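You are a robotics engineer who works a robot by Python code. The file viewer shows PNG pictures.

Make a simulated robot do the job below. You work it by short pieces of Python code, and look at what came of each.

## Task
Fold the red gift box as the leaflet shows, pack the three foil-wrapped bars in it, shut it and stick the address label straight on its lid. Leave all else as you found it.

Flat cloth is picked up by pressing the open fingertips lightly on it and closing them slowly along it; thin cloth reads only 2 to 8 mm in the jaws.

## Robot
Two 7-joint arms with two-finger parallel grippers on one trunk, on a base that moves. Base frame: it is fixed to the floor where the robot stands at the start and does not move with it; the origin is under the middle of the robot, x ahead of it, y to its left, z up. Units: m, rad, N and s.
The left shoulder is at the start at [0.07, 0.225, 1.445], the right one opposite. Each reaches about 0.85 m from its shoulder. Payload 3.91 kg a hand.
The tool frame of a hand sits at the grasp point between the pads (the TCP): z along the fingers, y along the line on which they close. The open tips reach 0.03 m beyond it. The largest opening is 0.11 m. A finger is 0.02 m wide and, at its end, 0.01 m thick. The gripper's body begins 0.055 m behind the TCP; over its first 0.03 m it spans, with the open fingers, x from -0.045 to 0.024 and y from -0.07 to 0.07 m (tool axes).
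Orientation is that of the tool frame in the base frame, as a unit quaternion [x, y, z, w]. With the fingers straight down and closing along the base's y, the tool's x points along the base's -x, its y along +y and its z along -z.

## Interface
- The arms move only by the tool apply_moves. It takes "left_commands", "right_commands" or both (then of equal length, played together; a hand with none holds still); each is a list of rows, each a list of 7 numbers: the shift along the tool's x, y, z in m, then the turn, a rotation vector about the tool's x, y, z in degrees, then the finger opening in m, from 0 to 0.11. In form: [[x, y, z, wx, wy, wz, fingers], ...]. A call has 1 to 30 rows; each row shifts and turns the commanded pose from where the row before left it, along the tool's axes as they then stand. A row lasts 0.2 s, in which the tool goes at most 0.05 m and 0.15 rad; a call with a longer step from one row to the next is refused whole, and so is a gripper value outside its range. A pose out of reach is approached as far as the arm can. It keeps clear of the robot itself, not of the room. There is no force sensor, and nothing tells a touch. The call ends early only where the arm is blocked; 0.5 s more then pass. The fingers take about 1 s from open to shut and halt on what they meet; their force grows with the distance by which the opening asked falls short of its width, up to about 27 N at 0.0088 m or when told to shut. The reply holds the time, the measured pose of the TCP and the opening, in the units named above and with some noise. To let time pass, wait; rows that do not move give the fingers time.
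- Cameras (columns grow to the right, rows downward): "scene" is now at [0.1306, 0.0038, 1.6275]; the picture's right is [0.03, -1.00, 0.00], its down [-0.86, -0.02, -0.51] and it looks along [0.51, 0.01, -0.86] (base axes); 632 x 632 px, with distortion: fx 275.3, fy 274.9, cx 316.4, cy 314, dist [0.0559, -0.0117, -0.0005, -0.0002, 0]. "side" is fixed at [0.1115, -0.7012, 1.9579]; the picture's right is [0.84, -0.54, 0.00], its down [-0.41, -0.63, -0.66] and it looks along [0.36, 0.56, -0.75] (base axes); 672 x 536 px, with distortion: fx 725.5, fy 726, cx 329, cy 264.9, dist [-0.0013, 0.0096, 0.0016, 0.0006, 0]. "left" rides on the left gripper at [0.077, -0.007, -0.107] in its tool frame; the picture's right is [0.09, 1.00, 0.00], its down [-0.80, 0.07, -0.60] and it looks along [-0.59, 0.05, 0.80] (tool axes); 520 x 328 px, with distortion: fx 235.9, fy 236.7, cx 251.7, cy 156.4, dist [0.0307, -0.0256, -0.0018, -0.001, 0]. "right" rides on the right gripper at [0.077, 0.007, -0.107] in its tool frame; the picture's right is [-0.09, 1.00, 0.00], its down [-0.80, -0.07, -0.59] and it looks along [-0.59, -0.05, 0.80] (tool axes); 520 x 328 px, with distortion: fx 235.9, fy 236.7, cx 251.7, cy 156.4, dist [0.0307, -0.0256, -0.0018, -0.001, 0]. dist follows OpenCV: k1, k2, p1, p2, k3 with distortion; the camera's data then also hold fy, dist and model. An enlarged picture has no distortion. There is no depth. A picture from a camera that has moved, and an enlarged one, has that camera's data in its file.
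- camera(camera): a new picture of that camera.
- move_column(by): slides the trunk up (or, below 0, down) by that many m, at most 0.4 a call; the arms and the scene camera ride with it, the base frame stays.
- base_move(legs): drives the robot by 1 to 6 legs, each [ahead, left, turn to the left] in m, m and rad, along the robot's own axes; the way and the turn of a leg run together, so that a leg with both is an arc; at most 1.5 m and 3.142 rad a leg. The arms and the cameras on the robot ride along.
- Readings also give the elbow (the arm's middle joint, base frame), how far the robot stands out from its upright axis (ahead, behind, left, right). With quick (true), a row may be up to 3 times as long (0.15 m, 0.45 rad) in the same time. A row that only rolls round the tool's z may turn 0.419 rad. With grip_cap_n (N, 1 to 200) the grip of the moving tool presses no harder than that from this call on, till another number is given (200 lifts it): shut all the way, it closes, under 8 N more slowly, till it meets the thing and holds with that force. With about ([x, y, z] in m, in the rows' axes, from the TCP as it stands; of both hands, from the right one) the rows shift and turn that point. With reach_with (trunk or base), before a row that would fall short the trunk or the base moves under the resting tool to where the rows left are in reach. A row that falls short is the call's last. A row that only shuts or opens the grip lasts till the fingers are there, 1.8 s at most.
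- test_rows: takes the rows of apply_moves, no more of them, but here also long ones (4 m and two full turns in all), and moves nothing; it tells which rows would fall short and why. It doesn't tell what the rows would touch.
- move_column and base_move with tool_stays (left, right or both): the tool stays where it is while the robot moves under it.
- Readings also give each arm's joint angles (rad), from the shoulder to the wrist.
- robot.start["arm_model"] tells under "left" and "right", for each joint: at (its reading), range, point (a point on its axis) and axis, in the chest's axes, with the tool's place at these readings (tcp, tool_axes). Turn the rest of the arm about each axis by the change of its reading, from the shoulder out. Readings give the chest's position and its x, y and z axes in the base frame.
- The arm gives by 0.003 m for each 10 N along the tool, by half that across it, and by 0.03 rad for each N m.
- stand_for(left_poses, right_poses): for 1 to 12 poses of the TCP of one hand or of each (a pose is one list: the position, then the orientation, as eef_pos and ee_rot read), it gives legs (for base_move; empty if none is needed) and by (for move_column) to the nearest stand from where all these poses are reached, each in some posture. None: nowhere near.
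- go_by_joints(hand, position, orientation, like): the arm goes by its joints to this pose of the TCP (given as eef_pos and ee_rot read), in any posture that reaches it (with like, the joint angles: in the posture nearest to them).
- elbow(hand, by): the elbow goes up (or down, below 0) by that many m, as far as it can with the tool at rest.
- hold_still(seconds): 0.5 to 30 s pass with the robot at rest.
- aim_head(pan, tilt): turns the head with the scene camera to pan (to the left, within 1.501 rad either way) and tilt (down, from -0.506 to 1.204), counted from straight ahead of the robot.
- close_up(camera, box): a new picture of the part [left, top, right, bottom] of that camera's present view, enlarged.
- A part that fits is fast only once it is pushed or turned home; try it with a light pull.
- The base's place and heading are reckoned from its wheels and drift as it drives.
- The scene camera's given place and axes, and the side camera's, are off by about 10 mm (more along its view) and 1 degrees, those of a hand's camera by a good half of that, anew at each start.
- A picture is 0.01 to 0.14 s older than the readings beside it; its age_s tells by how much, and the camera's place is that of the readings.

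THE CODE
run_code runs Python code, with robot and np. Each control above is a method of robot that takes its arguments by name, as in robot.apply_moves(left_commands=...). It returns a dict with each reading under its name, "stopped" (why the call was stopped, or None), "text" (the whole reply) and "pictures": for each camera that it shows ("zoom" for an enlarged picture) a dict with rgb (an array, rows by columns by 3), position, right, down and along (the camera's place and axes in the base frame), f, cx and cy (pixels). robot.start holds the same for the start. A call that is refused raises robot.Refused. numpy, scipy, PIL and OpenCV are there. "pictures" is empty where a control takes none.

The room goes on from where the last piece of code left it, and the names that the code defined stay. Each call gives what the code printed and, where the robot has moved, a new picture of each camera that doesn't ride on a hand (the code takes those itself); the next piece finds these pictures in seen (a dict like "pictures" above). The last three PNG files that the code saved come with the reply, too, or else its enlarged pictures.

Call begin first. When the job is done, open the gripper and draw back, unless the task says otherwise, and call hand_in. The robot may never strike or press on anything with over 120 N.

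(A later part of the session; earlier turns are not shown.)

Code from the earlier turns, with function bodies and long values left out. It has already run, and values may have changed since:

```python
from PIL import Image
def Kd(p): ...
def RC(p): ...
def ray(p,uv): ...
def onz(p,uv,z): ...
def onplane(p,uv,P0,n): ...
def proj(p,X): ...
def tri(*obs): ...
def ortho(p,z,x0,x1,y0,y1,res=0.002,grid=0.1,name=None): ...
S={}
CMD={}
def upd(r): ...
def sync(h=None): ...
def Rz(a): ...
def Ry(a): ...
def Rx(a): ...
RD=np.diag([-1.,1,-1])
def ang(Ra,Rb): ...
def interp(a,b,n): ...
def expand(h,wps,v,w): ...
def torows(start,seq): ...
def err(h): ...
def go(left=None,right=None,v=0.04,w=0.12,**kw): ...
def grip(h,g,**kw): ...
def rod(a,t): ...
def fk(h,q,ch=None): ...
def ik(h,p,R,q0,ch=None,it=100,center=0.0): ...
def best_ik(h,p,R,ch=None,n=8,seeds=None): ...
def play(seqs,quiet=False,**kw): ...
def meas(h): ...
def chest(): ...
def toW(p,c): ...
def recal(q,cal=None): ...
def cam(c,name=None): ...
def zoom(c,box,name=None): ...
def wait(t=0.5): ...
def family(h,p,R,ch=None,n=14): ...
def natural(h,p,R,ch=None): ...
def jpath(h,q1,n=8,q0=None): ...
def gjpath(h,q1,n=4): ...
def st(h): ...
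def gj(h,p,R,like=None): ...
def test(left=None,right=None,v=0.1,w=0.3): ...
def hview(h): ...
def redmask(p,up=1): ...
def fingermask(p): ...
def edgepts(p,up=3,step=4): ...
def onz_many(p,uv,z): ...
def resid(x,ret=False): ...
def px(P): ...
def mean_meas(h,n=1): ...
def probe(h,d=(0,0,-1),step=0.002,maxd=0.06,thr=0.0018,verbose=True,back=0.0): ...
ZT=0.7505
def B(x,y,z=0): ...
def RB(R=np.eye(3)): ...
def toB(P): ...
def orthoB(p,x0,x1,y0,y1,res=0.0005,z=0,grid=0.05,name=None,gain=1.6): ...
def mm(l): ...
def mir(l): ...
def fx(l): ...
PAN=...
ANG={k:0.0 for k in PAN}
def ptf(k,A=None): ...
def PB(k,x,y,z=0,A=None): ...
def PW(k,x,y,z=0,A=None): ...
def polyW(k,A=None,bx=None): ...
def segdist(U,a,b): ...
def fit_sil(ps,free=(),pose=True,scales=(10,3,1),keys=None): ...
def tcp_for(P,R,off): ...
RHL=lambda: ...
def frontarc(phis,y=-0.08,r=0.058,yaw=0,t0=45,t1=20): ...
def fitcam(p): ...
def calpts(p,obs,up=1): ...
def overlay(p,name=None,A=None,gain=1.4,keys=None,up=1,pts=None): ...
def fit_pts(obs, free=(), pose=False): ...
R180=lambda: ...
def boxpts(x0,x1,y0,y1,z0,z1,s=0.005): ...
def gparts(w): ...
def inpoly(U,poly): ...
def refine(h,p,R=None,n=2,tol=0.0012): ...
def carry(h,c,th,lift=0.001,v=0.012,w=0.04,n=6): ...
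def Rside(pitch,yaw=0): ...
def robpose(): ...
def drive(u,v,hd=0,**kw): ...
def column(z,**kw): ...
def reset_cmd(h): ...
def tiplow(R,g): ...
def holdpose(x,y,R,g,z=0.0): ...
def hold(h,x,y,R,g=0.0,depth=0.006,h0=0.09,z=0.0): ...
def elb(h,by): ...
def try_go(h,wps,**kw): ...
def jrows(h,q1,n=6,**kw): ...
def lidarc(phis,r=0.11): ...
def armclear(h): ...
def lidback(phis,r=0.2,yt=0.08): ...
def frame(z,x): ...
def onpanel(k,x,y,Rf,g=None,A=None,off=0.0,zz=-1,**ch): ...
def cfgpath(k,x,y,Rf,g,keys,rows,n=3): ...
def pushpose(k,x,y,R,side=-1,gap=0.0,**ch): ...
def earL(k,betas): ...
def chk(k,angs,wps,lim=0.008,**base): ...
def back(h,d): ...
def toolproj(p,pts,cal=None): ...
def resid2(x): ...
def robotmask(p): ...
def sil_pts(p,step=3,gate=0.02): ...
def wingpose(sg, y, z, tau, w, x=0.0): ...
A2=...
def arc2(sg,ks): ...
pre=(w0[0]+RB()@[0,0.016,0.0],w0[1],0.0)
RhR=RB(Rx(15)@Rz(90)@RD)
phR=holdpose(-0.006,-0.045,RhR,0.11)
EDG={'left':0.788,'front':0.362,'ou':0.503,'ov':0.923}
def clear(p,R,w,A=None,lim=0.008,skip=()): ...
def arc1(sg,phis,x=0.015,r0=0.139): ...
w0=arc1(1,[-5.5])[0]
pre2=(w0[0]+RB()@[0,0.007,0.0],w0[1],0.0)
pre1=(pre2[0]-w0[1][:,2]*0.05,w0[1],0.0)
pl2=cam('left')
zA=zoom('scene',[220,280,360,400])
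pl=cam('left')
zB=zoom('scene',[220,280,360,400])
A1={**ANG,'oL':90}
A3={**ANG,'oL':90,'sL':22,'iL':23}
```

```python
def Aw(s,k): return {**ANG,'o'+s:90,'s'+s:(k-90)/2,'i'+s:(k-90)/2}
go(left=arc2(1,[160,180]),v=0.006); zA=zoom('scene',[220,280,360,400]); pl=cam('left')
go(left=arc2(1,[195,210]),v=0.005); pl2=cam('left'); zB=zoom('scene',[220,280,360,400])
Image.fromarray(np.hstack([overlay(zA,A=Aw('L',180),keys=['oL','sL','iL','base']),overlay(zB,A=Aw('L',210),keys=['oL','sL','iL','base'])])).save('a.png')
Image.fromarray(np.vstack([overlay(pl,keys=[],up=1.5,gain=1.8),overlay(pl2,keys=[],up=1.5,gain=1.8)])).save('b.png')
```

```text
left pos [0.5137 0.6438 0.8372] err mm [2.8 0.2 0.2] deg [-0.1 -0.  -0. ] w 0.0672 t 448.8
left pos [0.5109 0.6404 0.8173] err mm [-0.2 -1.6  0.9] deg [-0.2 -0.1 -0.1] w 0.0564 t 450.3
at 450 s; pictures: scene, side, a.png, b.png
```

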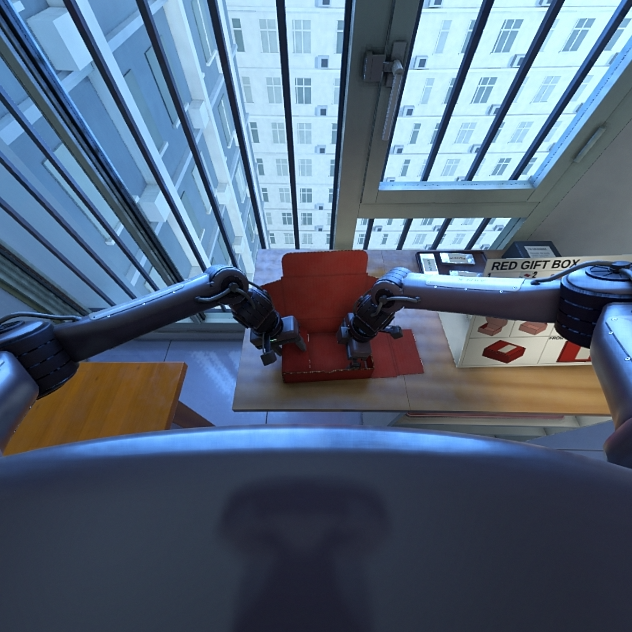

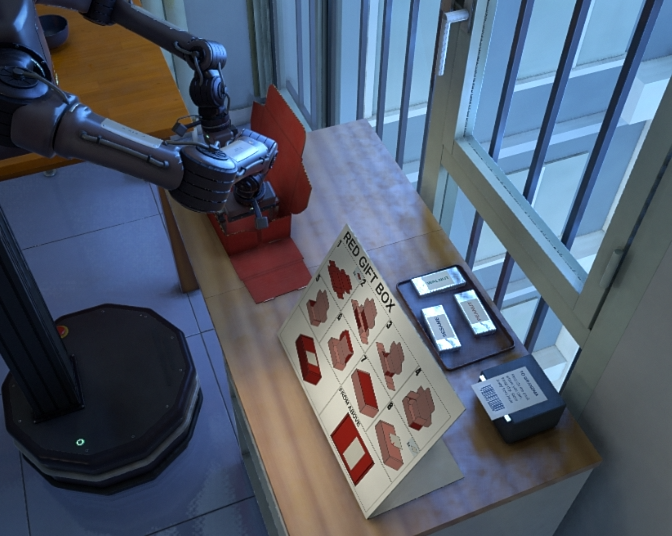

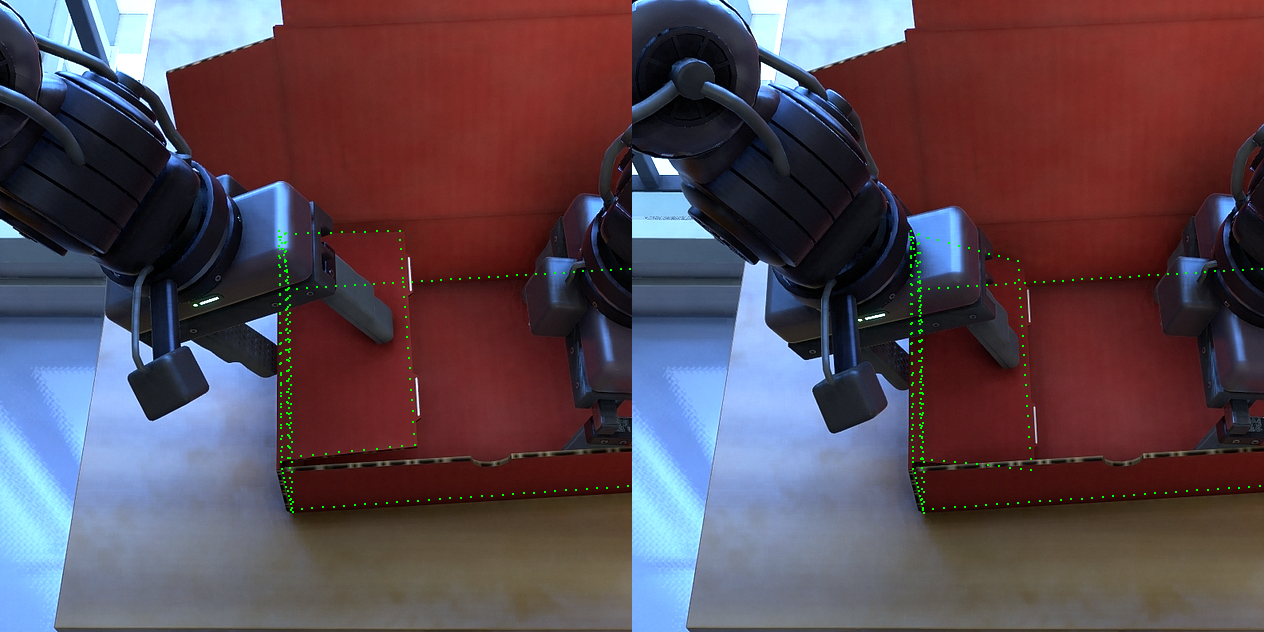

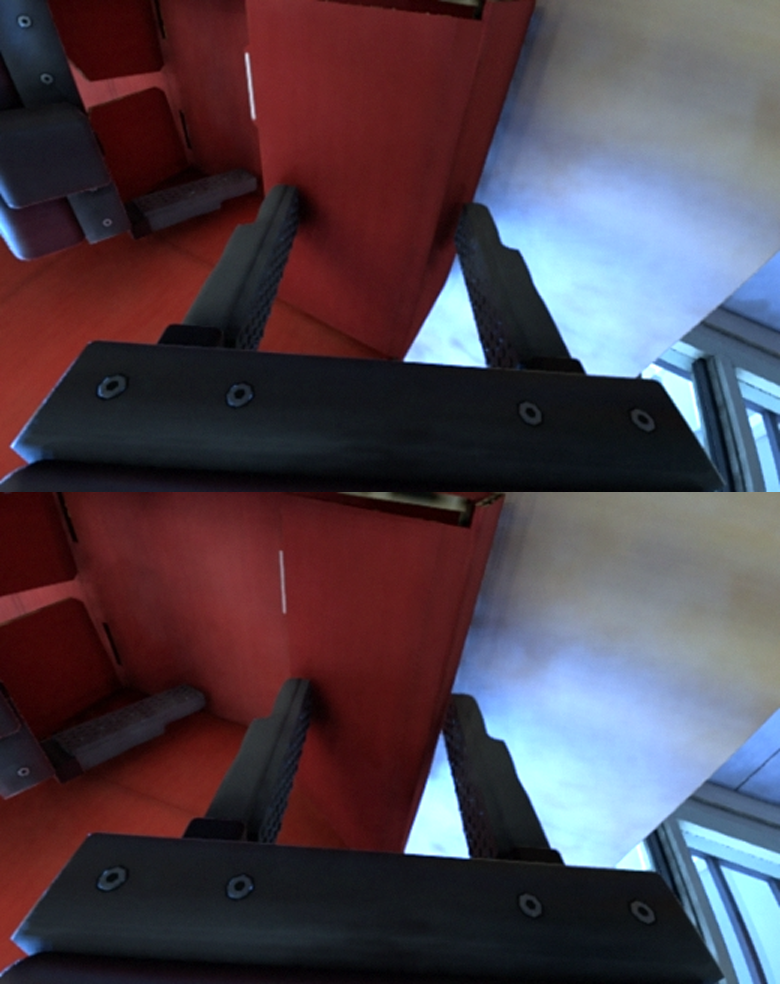

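```python
A2[270]=(0.1085,0.018,0,0.0095)
def arc2fine(sg,k0,k1):
    ks=np.array(sorted(A2)); T=np.array([A2[k] for k in ks]); f=lambda k:[np.interp(k,ks,T[:,i]) for i in range(4)]
    out=[]; wl=f(k0)[3]
    for k in np.arange(k0+0.25,k1+1e-6,0.25):
        if wl-f(k)[3]>=0.0034 or k>=k1-1e-6:
            out.append(wingpose(sg,*f(k))); wl=f(k)[3]
    return out
go(left=arc2fine(1,210,255),v=0.02); pl=cam('left')
go(left=arc2fine(1,255,270),v=0.02); wait(0.7); print(S['left_gripper_width'],err('left')); pl2=cam('left')
Image.fromarray(np.vstack([overlay(pl,keys=[],up=1.5,gain=1.8),overlay(pl2,keys=[],up=1.5,gain=1.8)])).save('b.png')
overlay(zoom('side',[190,150,290,240]),'a.png',keys=[],gain=1.6)
```

```text
left pos [0.5123 0.6473 0.8036] err mm [ 1.7 -1.8  1.7] deg [-0.8  0.  -0.3] w 0.0253 t 452.6
left pos [0.5127 0.6472 0.8046] err mm [ 2.5 -6.1  4.1] deg [-1.7 -0.2 -0.3] w 0.023 t 453.6
0.0233 (array([ 0.0024, -0.006 ,  0.0041]), array([-1.7029, -0.2407, -0.1753]))
at 454 s; pictures: scene, side, b.png, a.png
```

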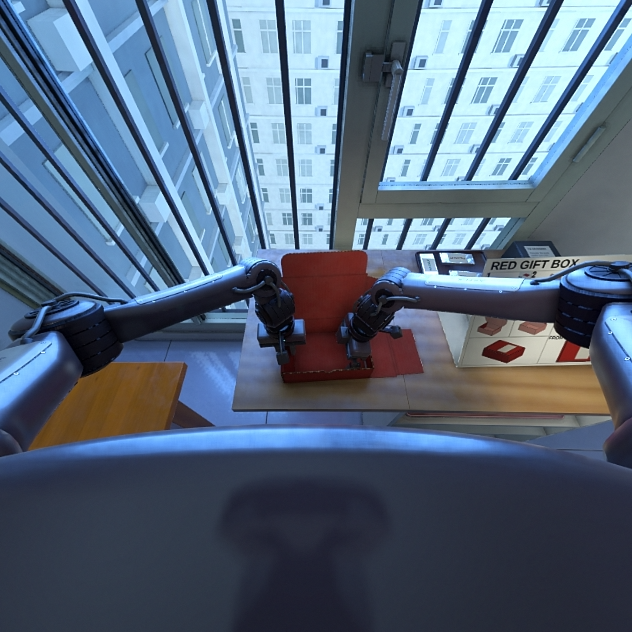

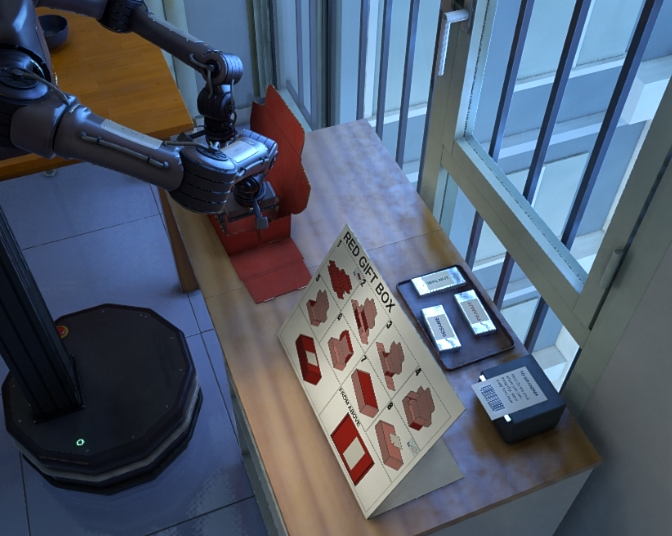

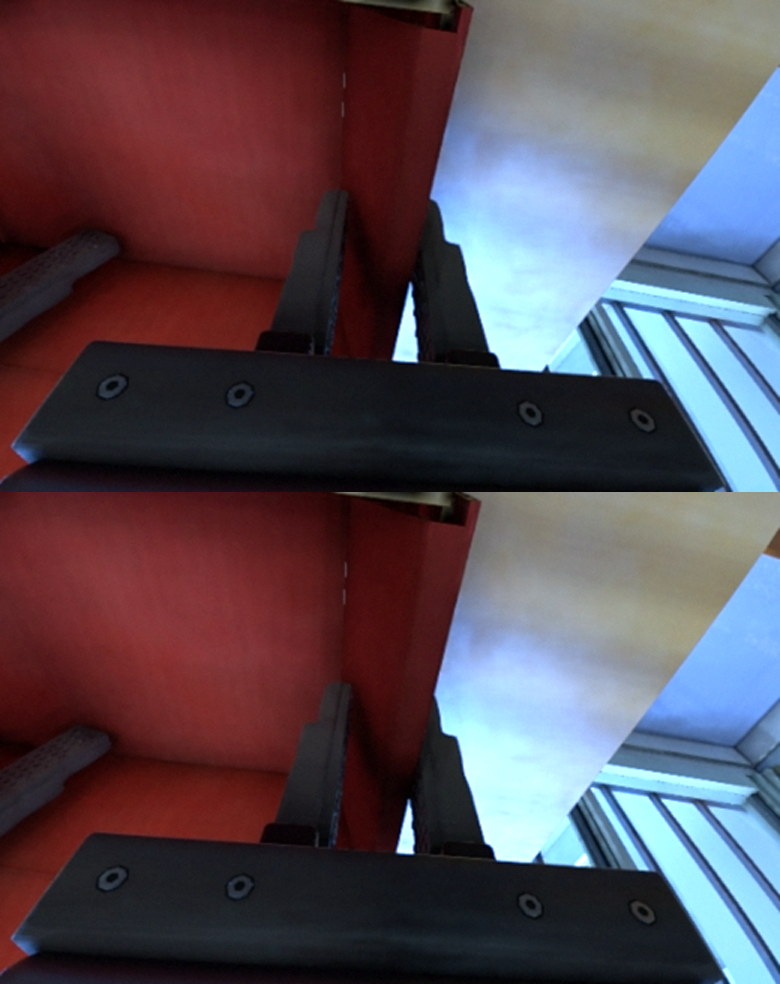

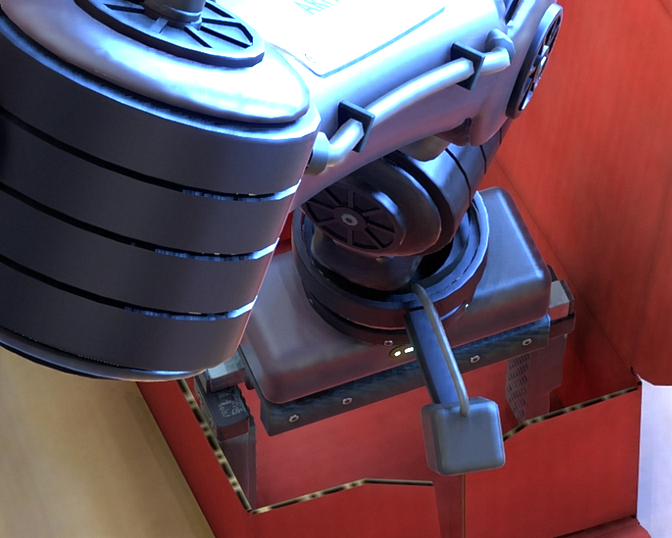

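```python
za=zoom('left',[200,0,340,110]); 
go(left=[(meas('left')[0],meas('left')[1],0.024)],v=0.004); print(toB(meas('left')[0]))
zb=zoom('right',[150,170,370,260])
zc=zoom('scene',[268,345,318,395])
Image.fromarray(np.vstack([overlay(za,keys=[],gain=2.2,up=1.5),overlay(zoom('left',[200,0,340,110]),keys=[],gain=2.2,up=1.5)])).save('a.png'); overlay(zc,'b.png',keys=[],gain=2.2); overlay(cam('right'),'c.png',keys=[],gain=2.2,up=1.5)
```

```text
left pos [0.5144 0.6468 0.8063] err mm [ 1.8 -0.6  1.7] deg [-0. -0. -0.] w 0.0229 t 455.7
[0.0037 0.1064 0.0538]
at 456 s; pictures: scene, side, a.png, b.png, c.png
```

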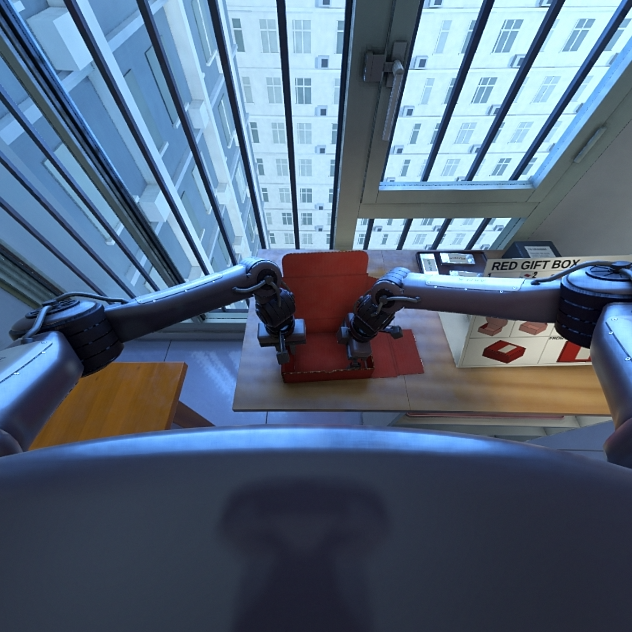

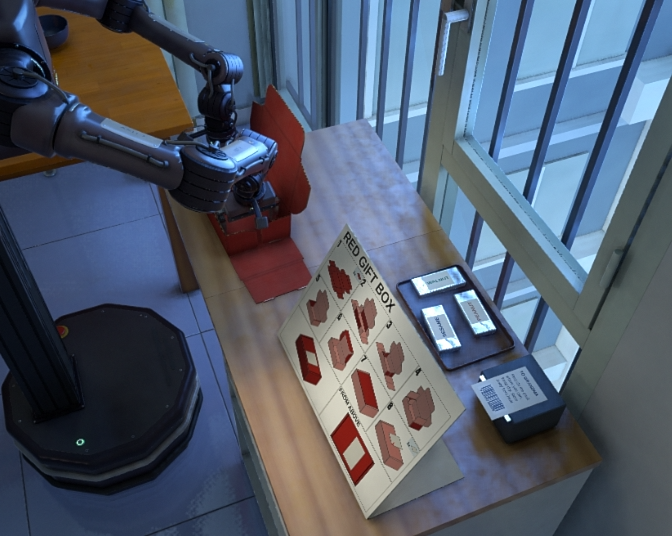

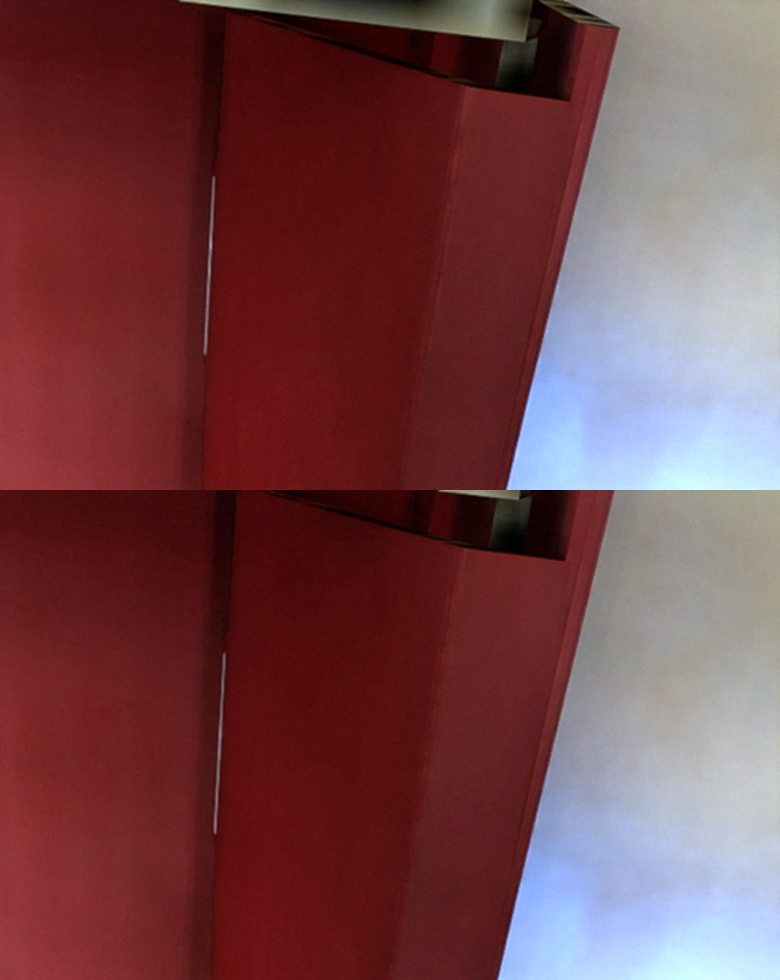

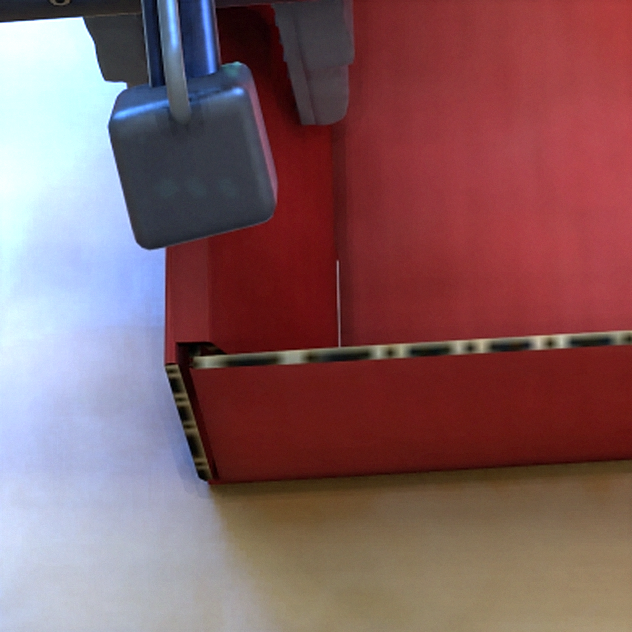

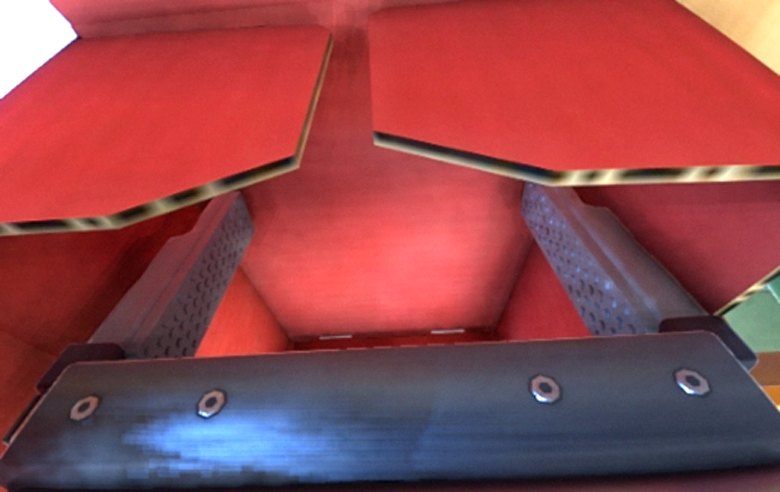

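```python
def sqz(sg,w,z,yo=0.1175,x=0.0,tau=0): return wingpose(sg,yo-w*np.cos(np.radians(tau)),z,tau,w,x=x)
go(left=[sqz(1,0.032,0.022,yo=0.12),sqz(1,0.040,0.012,yo=0.121),sqz(1,0.040,0.005,yo=0.121)],v=0.004); print(toB(meas('left')[0]))
refine('left',sqz(1,0.040,0.005,yo=0.121)[0],tol=0.001,n=1); off=CMD['left'][0]-sqz(1,0.040,0.005,yo=0.121)[0]; print(off)
pl=cam('left')
for w in (0.033,0.027,0.021,0.015,0.009,0.003):
    wp=sqz(1,max(w,S['left_gripper_width']-0.008,0.009),0.005)
    go(left=[(wp[0]+off,wp[1],w),(None,None,w),(None,None,w)],quiet=True); print(w,S['left_gripper_width'],toB(meas('left')[0]),np.round(err('left')[0]*1000,1))
pl2=cam('left')
Image.fromarray(np.vstack([overlay(pl,keys=[],up=1.5,gain=1.8),overlay(pl2,keys=[],up=1.5,gain=1.8)])).save('a.png'); overlay(zoom('scene',[268,345,318,395]),'b.png',keys=[],gain=2.2)
```

```text
left pos [0.514  0.6424 0.7884] err mm [2.9 1.3 0.9] deg [-0.   0.1  0.1] w 0.04 t 458.2
[0.003  0.1021 0.0359]
left refined [-1.5 -0.5 -1.1]
[-0.0029 -0.0013 -0.0009]
0.033 0.0335 [-0.0007  0.1014  0.0338] [ 2.2  1.6 -0.3]
0.027 0.0291 [-0.002   0.1049  0.0355] [0.9 2.  1.4]
0.021 0.0237 [-0.0012  0.1051  0.0347] [ 1.8 -0.6  0.6]
0.015 0.0196 [-0.0016  0.1076  0.0352] [ 1.4 -0.9  1.1]
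0.009 0.0115 [-0.002   0.1135  0.0362] [0.8 2.9 2.1]
0.003 0.0093 [-0.0015  0.1135  0.0365] [1.4 1.6 2.4]
at 464 s; pictures: scene, side, a.png, b.png
```

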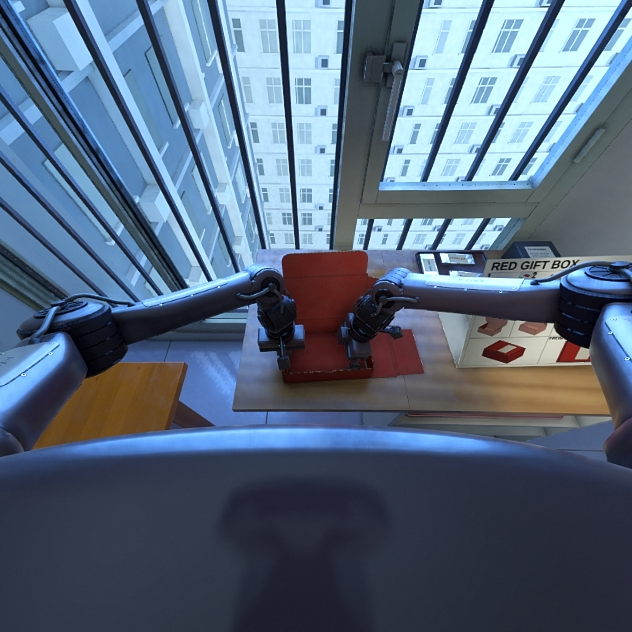

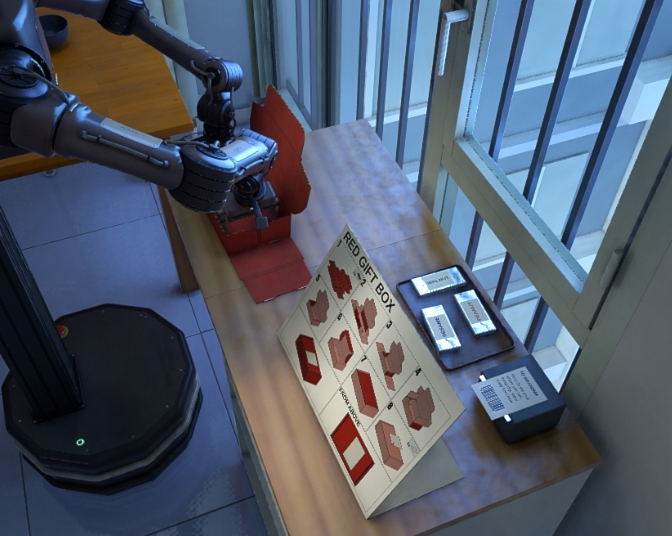

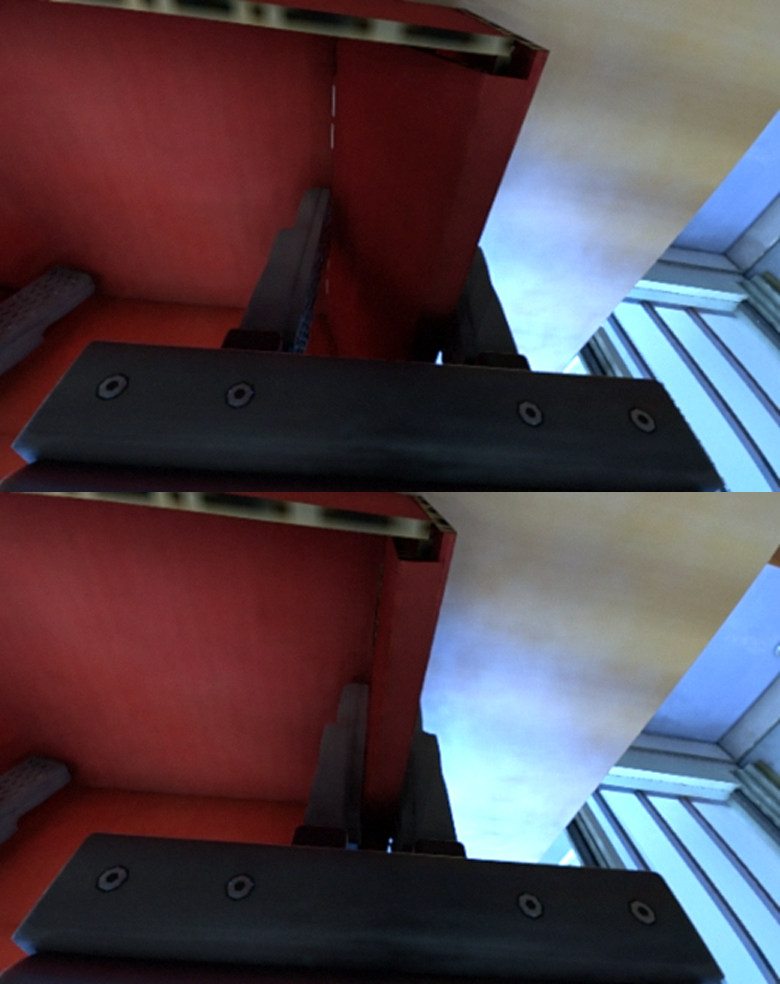

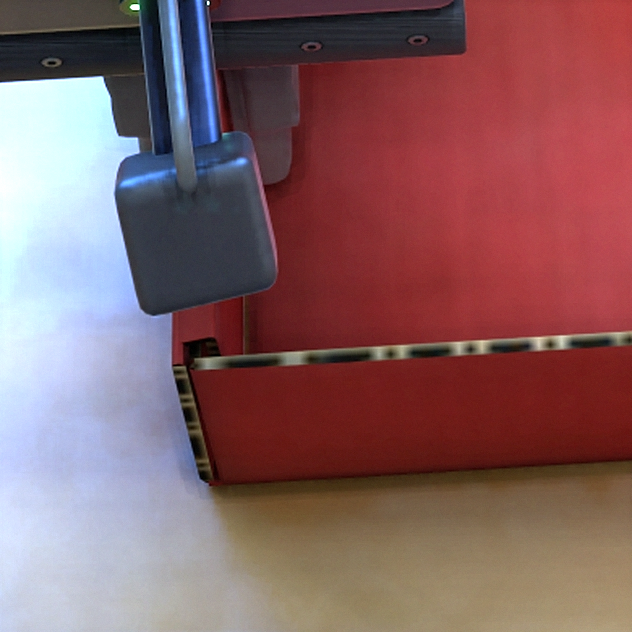

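```python
grip('left',0.0); print(S['left_gripper_width'])
go(left=[(CMD['left'][0]-[0,0,0.001],None,0.0)]); grip('left',0.0125); wait(0.7); grip('left',0.02); wait(0.7); grip('left',0.045); wait(1)
pl=cam('left')
go(left=[(CMD['left'][0]+[0,0,0.085],None)],v=0.02); go(left=[(B(0.0,0.10,0.13),RB(Rx(20)@RD))],v=0.02) if False else None
pl2=cam('left'); ANG.update(oL=90,sL=90,iL=90)
Image.fromarray(np.vstack([overlay(pl,keys=[],up=1.5,gain=1.8),overlay(pl2,keys=[],up=1.5,gain=1.8)])).save('a.png'); overlay(zoom('right',[170,190,350,250]),'b.png',keys=[],gain=1.8,up=1.5)
```

```text
left pos [0.5087 0.6535 0.789 ] err mm [1.3 1.7 2.4] deg [ 0.1  0.  -0.2] w 0.0092 t 464.8
0.0092
left pos [0.5087 0.6534 0.789 ] err mm [1.4 1.6 3.4] deg [ 0.2  0.  -0.2] w 0.0092 t 465.3
left pos [0.5085 0.6522 0.7848] err mm [ 1.1  0.3 -0.8] deg [ 0.2  0.  -0.3] w 0.0131 t 466.1
left pos [0.5085 0.653  0.7851] err mm [ 1.1  1.2 -0.5] deg [ 0.1  0.  -0.3] w 0.02 t 467.6
left pos [0.509  0.652  0.7861] err mm [1.7 0.2 0.5] deg [ 0.2  0.1 -0.3] w 0.0448 t 469.3
left pos [0.5077 0.6529 0.8693] err mm [ 0.3  1.1 -1.3] deg [ 0.2  0.  -0.2] w 0.0448 t 471.7
at 472 s; pictures: scene, side, a.png, b.png
```

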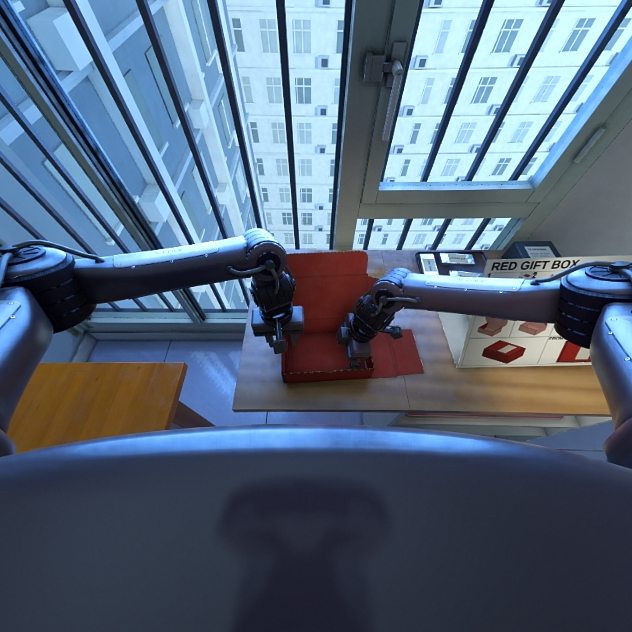

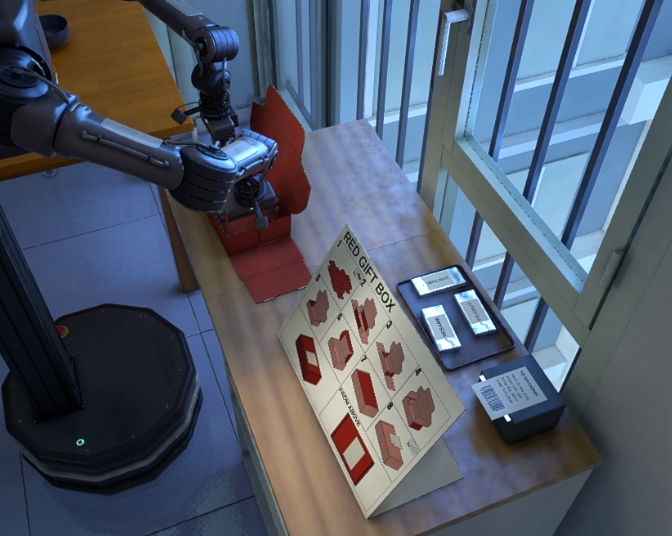

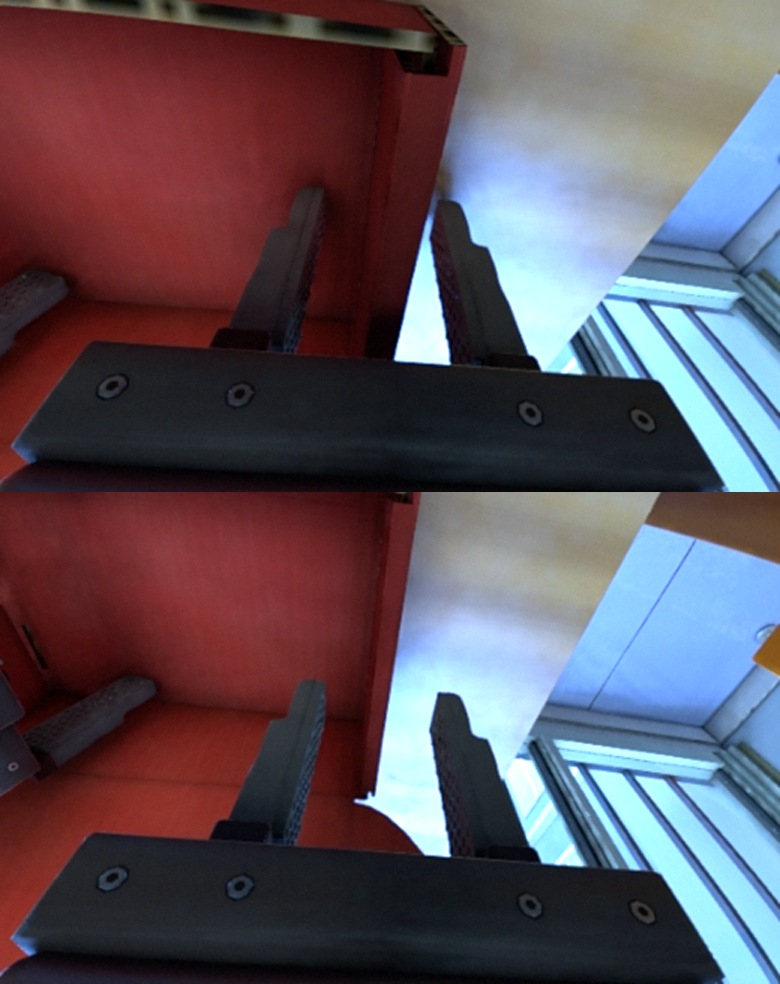

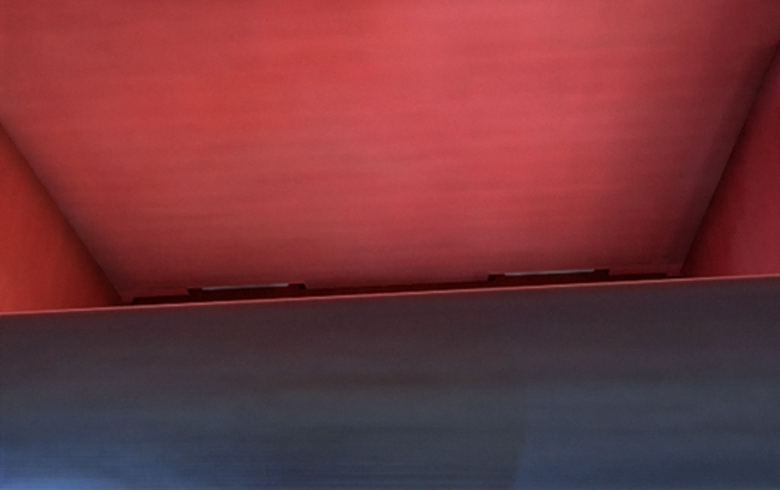

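```python
go(right=[(CMD['right'][0]+[0,0,0.015],None,0.11)],v=0.01); grip('right',0.07)
go(right=[(CMD['right'][0]+[0,0,0.085],None)]); pr=cam('right'); zr=zoom('right',[150,130,370,240])
go(right=[([0.36,0.33,0.92],Rx(20)@Ry(-10)@Rz(30)@RD,0.0)]); st('right')
z=zoom('scene',[220,240,440,420]); ANG['oL']=87; fit_sil([z,cam('left'),pr],free=['K','lid','F','oL'],scales=(3,1)); overlay(z,'a.png'); overlay(zr,'b.png',keys=[],gain=1.8,up=1.5)
go(left=[(B(0,0.114,0.045),RB(RD),0.04)],v=0.02); grip('left',0.0)
carry('left',[0.495,0.60],-38,lift=0.002)
grip('left',0.04); go(left=[back('left',0.08)]); st('left')
z=zoom('scene',[190,230,410,430]); fit_sil([z,cam('left')],free=['K','lid','F'],scales=(3,1)); overlay(z,'c.png')
```

```text
right pos [0.5161 0.487  0.7902] err mm [ 1.2 -0.7 -1.6] deg [-0.1  0.1 -0. ] w 0.1095 t 473.2
right pos [0.5148 0.4889 0.7906] err mm [-0.   1.2 -1.2] deg [-0.1  0.1 -0. ] w 0.0699 t 474.2
right pos [0.5147 0.4861 0.8757] err mm [-0.2 -1.6 -1.1] deg [-0.1  0.1 -0.2] w 0.0699 t 475.3
right pos [0.3598 0.3299 0.9204] err mm [-0.2 -0.1  0.4] deg [ 0.1  0.2 -0.2] w 0.0002 t 477.7
right [ 1.13  1.66 -1.74  2.39 -0.74 -0.21  1.6 ] elbow [0.1345 0.0546 1.29  ] chest z 1.2899
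box [0.5154 0.5407 0.7525] 3.61 {'K': np.float64(82.4), 'lid': np.float64(-3.5), 'F': np.float64(91.0), 'oL': np.float64(89.6)} med 0.61
left pos [0.509  0.6543 0.7974] err mm [ 0.8 -0.2 -0.1] deg [-0.1 -0.1 -0.1] w 0.04 t 479.1
left pos [0.5089 0.6544 0.7978] err mm [ 0.8 -0.1  0.3] deg [-0.1 -0.  -0.1] w 0.0091 t 480.0
every row is in reach
left pos [0.567  0.6898 0.7987] err mm [ 1.8 -0.1  1.2] deg [ 0.   0.1 -0.1] w 0.009 t 485.4
left pos [0.5666 0.6899 0.7965] err mm [ 1.4  0.  -1. ] deg [ 0.   0.1 -0.1] w 0.0403 t 486.9
left pos [0.5666 0.6888 0.8797] err mm [ 1.4 -1.   2.2] deg [ 0.1 -0.   0.1] w 0.0403 t 487.8
left [ 1.38  0.45 -1.77  1.44 -1.26 -0.14  1.89] elbow [0.4135 0.918  1.2328] chest z 1.2877
box [0.4979 0.6002 0.7525] -38.28 {'K': np.float64(85.3), 'lid': np.float64(-7.2), 'F': np.float64(89.2)} med 0.52
at 488 s; pictures: scene, side, a.png, b.png, c.png
```

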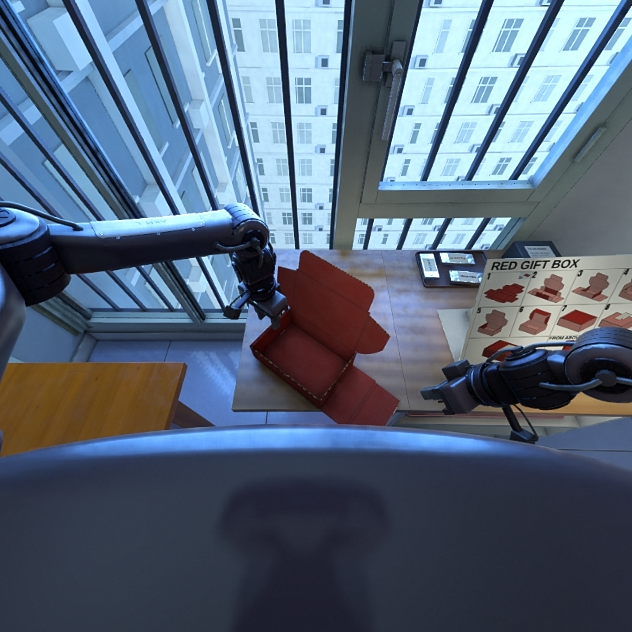

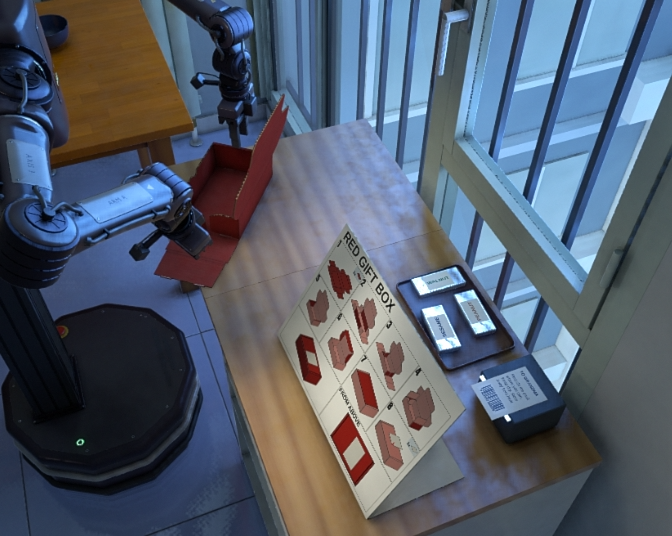

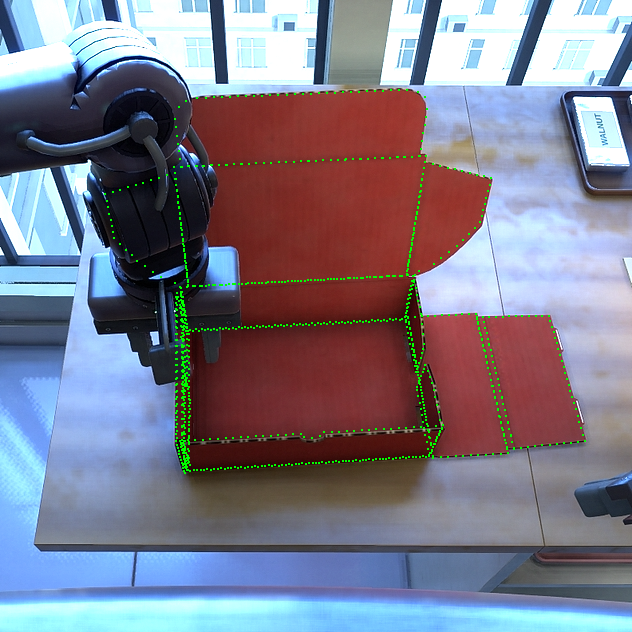

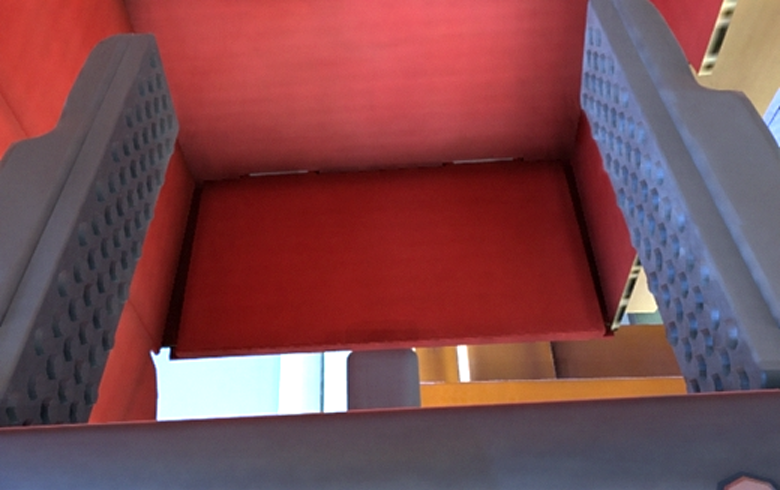

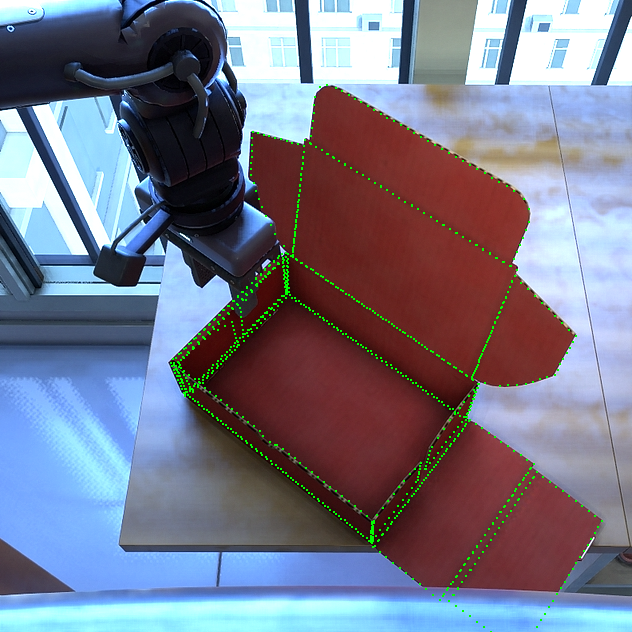

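```python
drive(0.0,0.56,0,tool_stays='both'); sync(); reset_cmd('left'); reset_cmd('right'); st('left'); st('right')
z=zoom('scene',[190,220,420,420]); pl=cam('left'); fit_sil([z,pl,cam('right')],free=['K','lid','F'],scales=(3,1)); overlay(z,'a.png')
RhL=RB(Rx(-15)@Rz(-90)@RD); phL=holdpose(-0.005,0.045,RhL,0.11); print(clear(phL,RhL,0.11,lim=0.012))
test(left=[(B(-0.02,0.07,0.135),RB(Rx(-8)@Rz(-45)@RD),0.07),(phL+[0,0,0.09],RhL,0.07),(phL,RhL)])
w0=arc1(-1,[-6.5],x=-0.015,r0=0.135)[0]; pre2=(w0[0]+RB()@[0,-0.012,0.0],w0[1],0.0); pre1=(pre2[0]-w0[1][:,2]*0.05,w0[1],0.0)
print(clear(*w0),clear(*pre2),clear(*pre1),w0[0])
test(right=[(pre1[0]+[0,0,0.06],pre1[1],0),pre1,pre2,w0]+arc1(-1,[0,20,45,70,90],x=-0.015,r0=0.135)+arc2(-1,A2))
```

```text
drive None (array([0.0027, 0.5633, 0.    ]), np.float64(-0.17188733853924712))
left [0.566  0.6895 0.8791] err [0.  0.3 0. ] [0. 0. 0.]
right [0.3587 0.3294 0.9203] err [-0.7  0.3  0.2] [0. 0. 0.]
left [ 1.4   0.34 -1.78  1.09 -1.26 -0.03  1.67] elbow [0.3558 0.8661 1.2329] chest z 1.2855
right [ 1.18  1.43 -1.65  2.23 -0.86 -0.17  1.73] elbow [0.1276 0.0408 1.261 ] chest z 1.2855
box [0.4966 0.5996 0.7525] -38.34 {'K': np.float64(84.8), 'lid': np.float64(-6.3), 'F': np.float64(89.3)} med 0.65
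{'f+:base': 0, 'f+:K': 10, 'f+:table': 2, 'f-:base': 0, 'f-:F': 0, 'f-:table': 2}
every row is in reach
{'f+:iR': 1} {} {} [0.3131 0.3918 0.7515]
every row is in reach
at 493 s; pictures: scene, side, a.png
```

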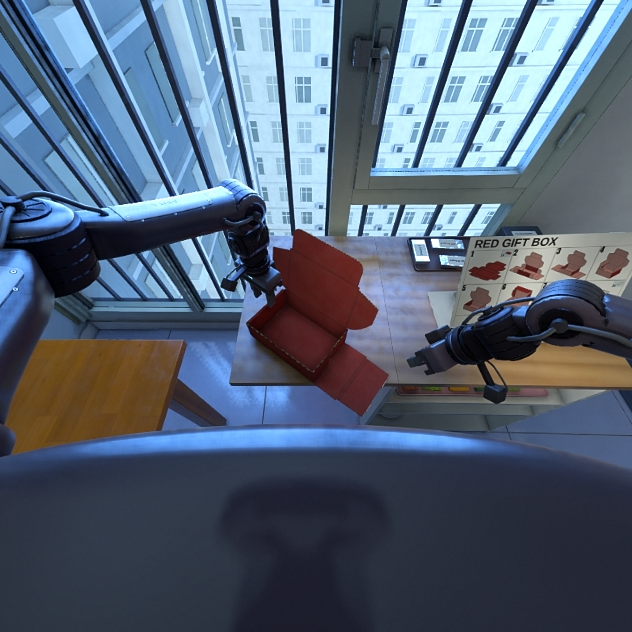

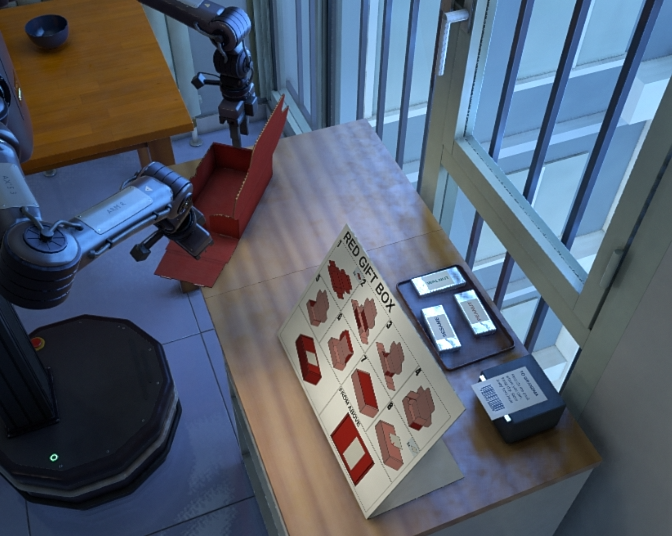

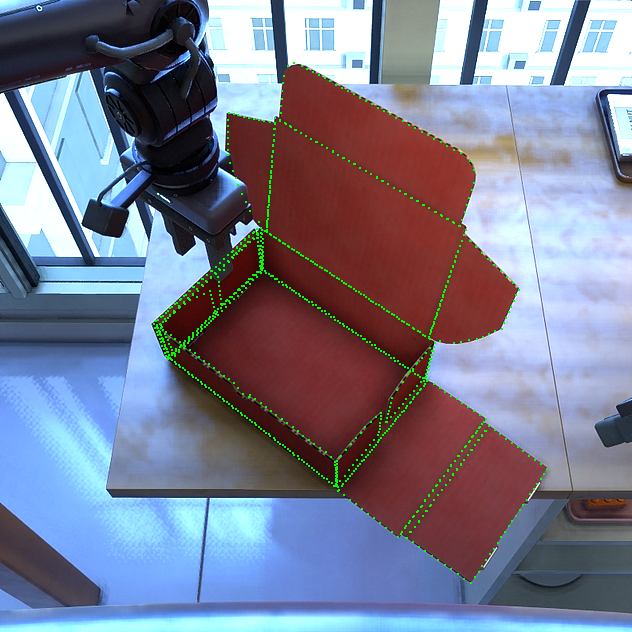

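```python
go(left=[(B(-0.02,0.07,0.135),RB(Rx(-8)@Rz(-45)@RD),0.07),(phL+[0,0,0.09],RhL,0.07)]); go(left=[(phL+[0,0,0.012],RhL,0.07)],v=0.025); grip('left',0.11); hold('left',-0.005,0.045,RhL,0.11,depth=0.007,h0=0.011); st('left')
go(right=[(pre1[0]+[0,0,0.06],pre1[1],0.0),pre1]); go(right=[pre2],v=0.012); pr=cam('right'); st('right')
z=zoom('scene',[190,220,420,420]); fit_sil([z,pr,cam('left')],free=['K','lid','F'],scales=(2,1))
go(right=[w0]+arc1(-1,[0,8,16,25,35,45],x=-0.015,r0=0.135),v=0.01); zA=zoom('scene',[250,280,400,420])
go(right=arc1(-1,[55,63,71,80,90],x=-0.015),v=0.008); go(right=arc2(-1,[100,115,135]),v=0.007); zB=zoom('scene',[250,280,400,420]); pr2=cam('right')
Image.fromarray(np.hstack([overlay(zA,A={**ANG,'oR':45},keys=['oR','sR','iR','base']),overlay(zB,A=Aw('R',135),keys=['oR','sR','iR','base'])])).save('a.png')
Image.fromarray(np.vstack([overlay(pr),overlay(pr2,A=Aw('R',135),keys=['oR','sR','iR','base'])])).save('b.png')
```

```text
left pos [0.5267 0.6446 0.8742] err mm [1.4 0.5 0.4] deg [ 0.  -0.2 -0.1] w 0.0704 t 495.8
left pos [0.5262 0.6428 0.7971] err mm [ 0.8 -1.3  1.3] deg [-0.  -0.1  0. ] w 0.0704 t 497.1
left pos [0.5267 0.643  0.7973] err mm [ 1.3 -1.1  1.5] deg [0.  0.1 0. ] w 0.1102 t 498.0
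left pos [0.524  0.6441 0.7847] err mm [-0.2 -0.1  7.9] deg [0.  0.1 0. ] w 0.1101 t 499.9
left [ 1.29  0.18 -2.07  0.88 -0.93  0.37  0.14] elbow [0.3554 0.8231 1.2006] chest z 1.2909
right pos [0.2856 0.3536 0.7891] err mm [ 0.7 -2.6  0.4] deg [-0.1 -0.   0.2] w 0.0002 t 503.3
right pos [0.3064 0.3812 0.7512] err mm [ 0.7 -1.2 -0.3] deg [ 0.  -0.   0.2] w 0.0002 t 504.8
right [ 0.67  1.14 -1.96  1.86  0.25 -0.15  2.38] elbow [0.1524 0.0708 1.1748] chest z 1.289
box [0.4968 0.6016 0.7525] -38.03 {'K': np.float64(85.2), 'lid': np.float64(-7.2), 'F': np.float64(88.5)} med 0.77
right pos [0.3483 0.4179 0.8576] err mm [-1.3 -1.6  0.3] deg [-0.1  0.1  0.2] w 0.0002 t 508.7
right pos [0.3925 0.4676 0.8765] err mm [0.5 0.  0.4] deg [0.2 0.1 0.2] w 0.0698 t 511.5
right pos [0.4206 0.5046 0.8695] err mm [-0.6 -0.2  0.5] deg [ 0.1 -0.3  0.1] w 0.0696 t 513.6
at 514 s; pictures: scene, side, a.png, b.png
```

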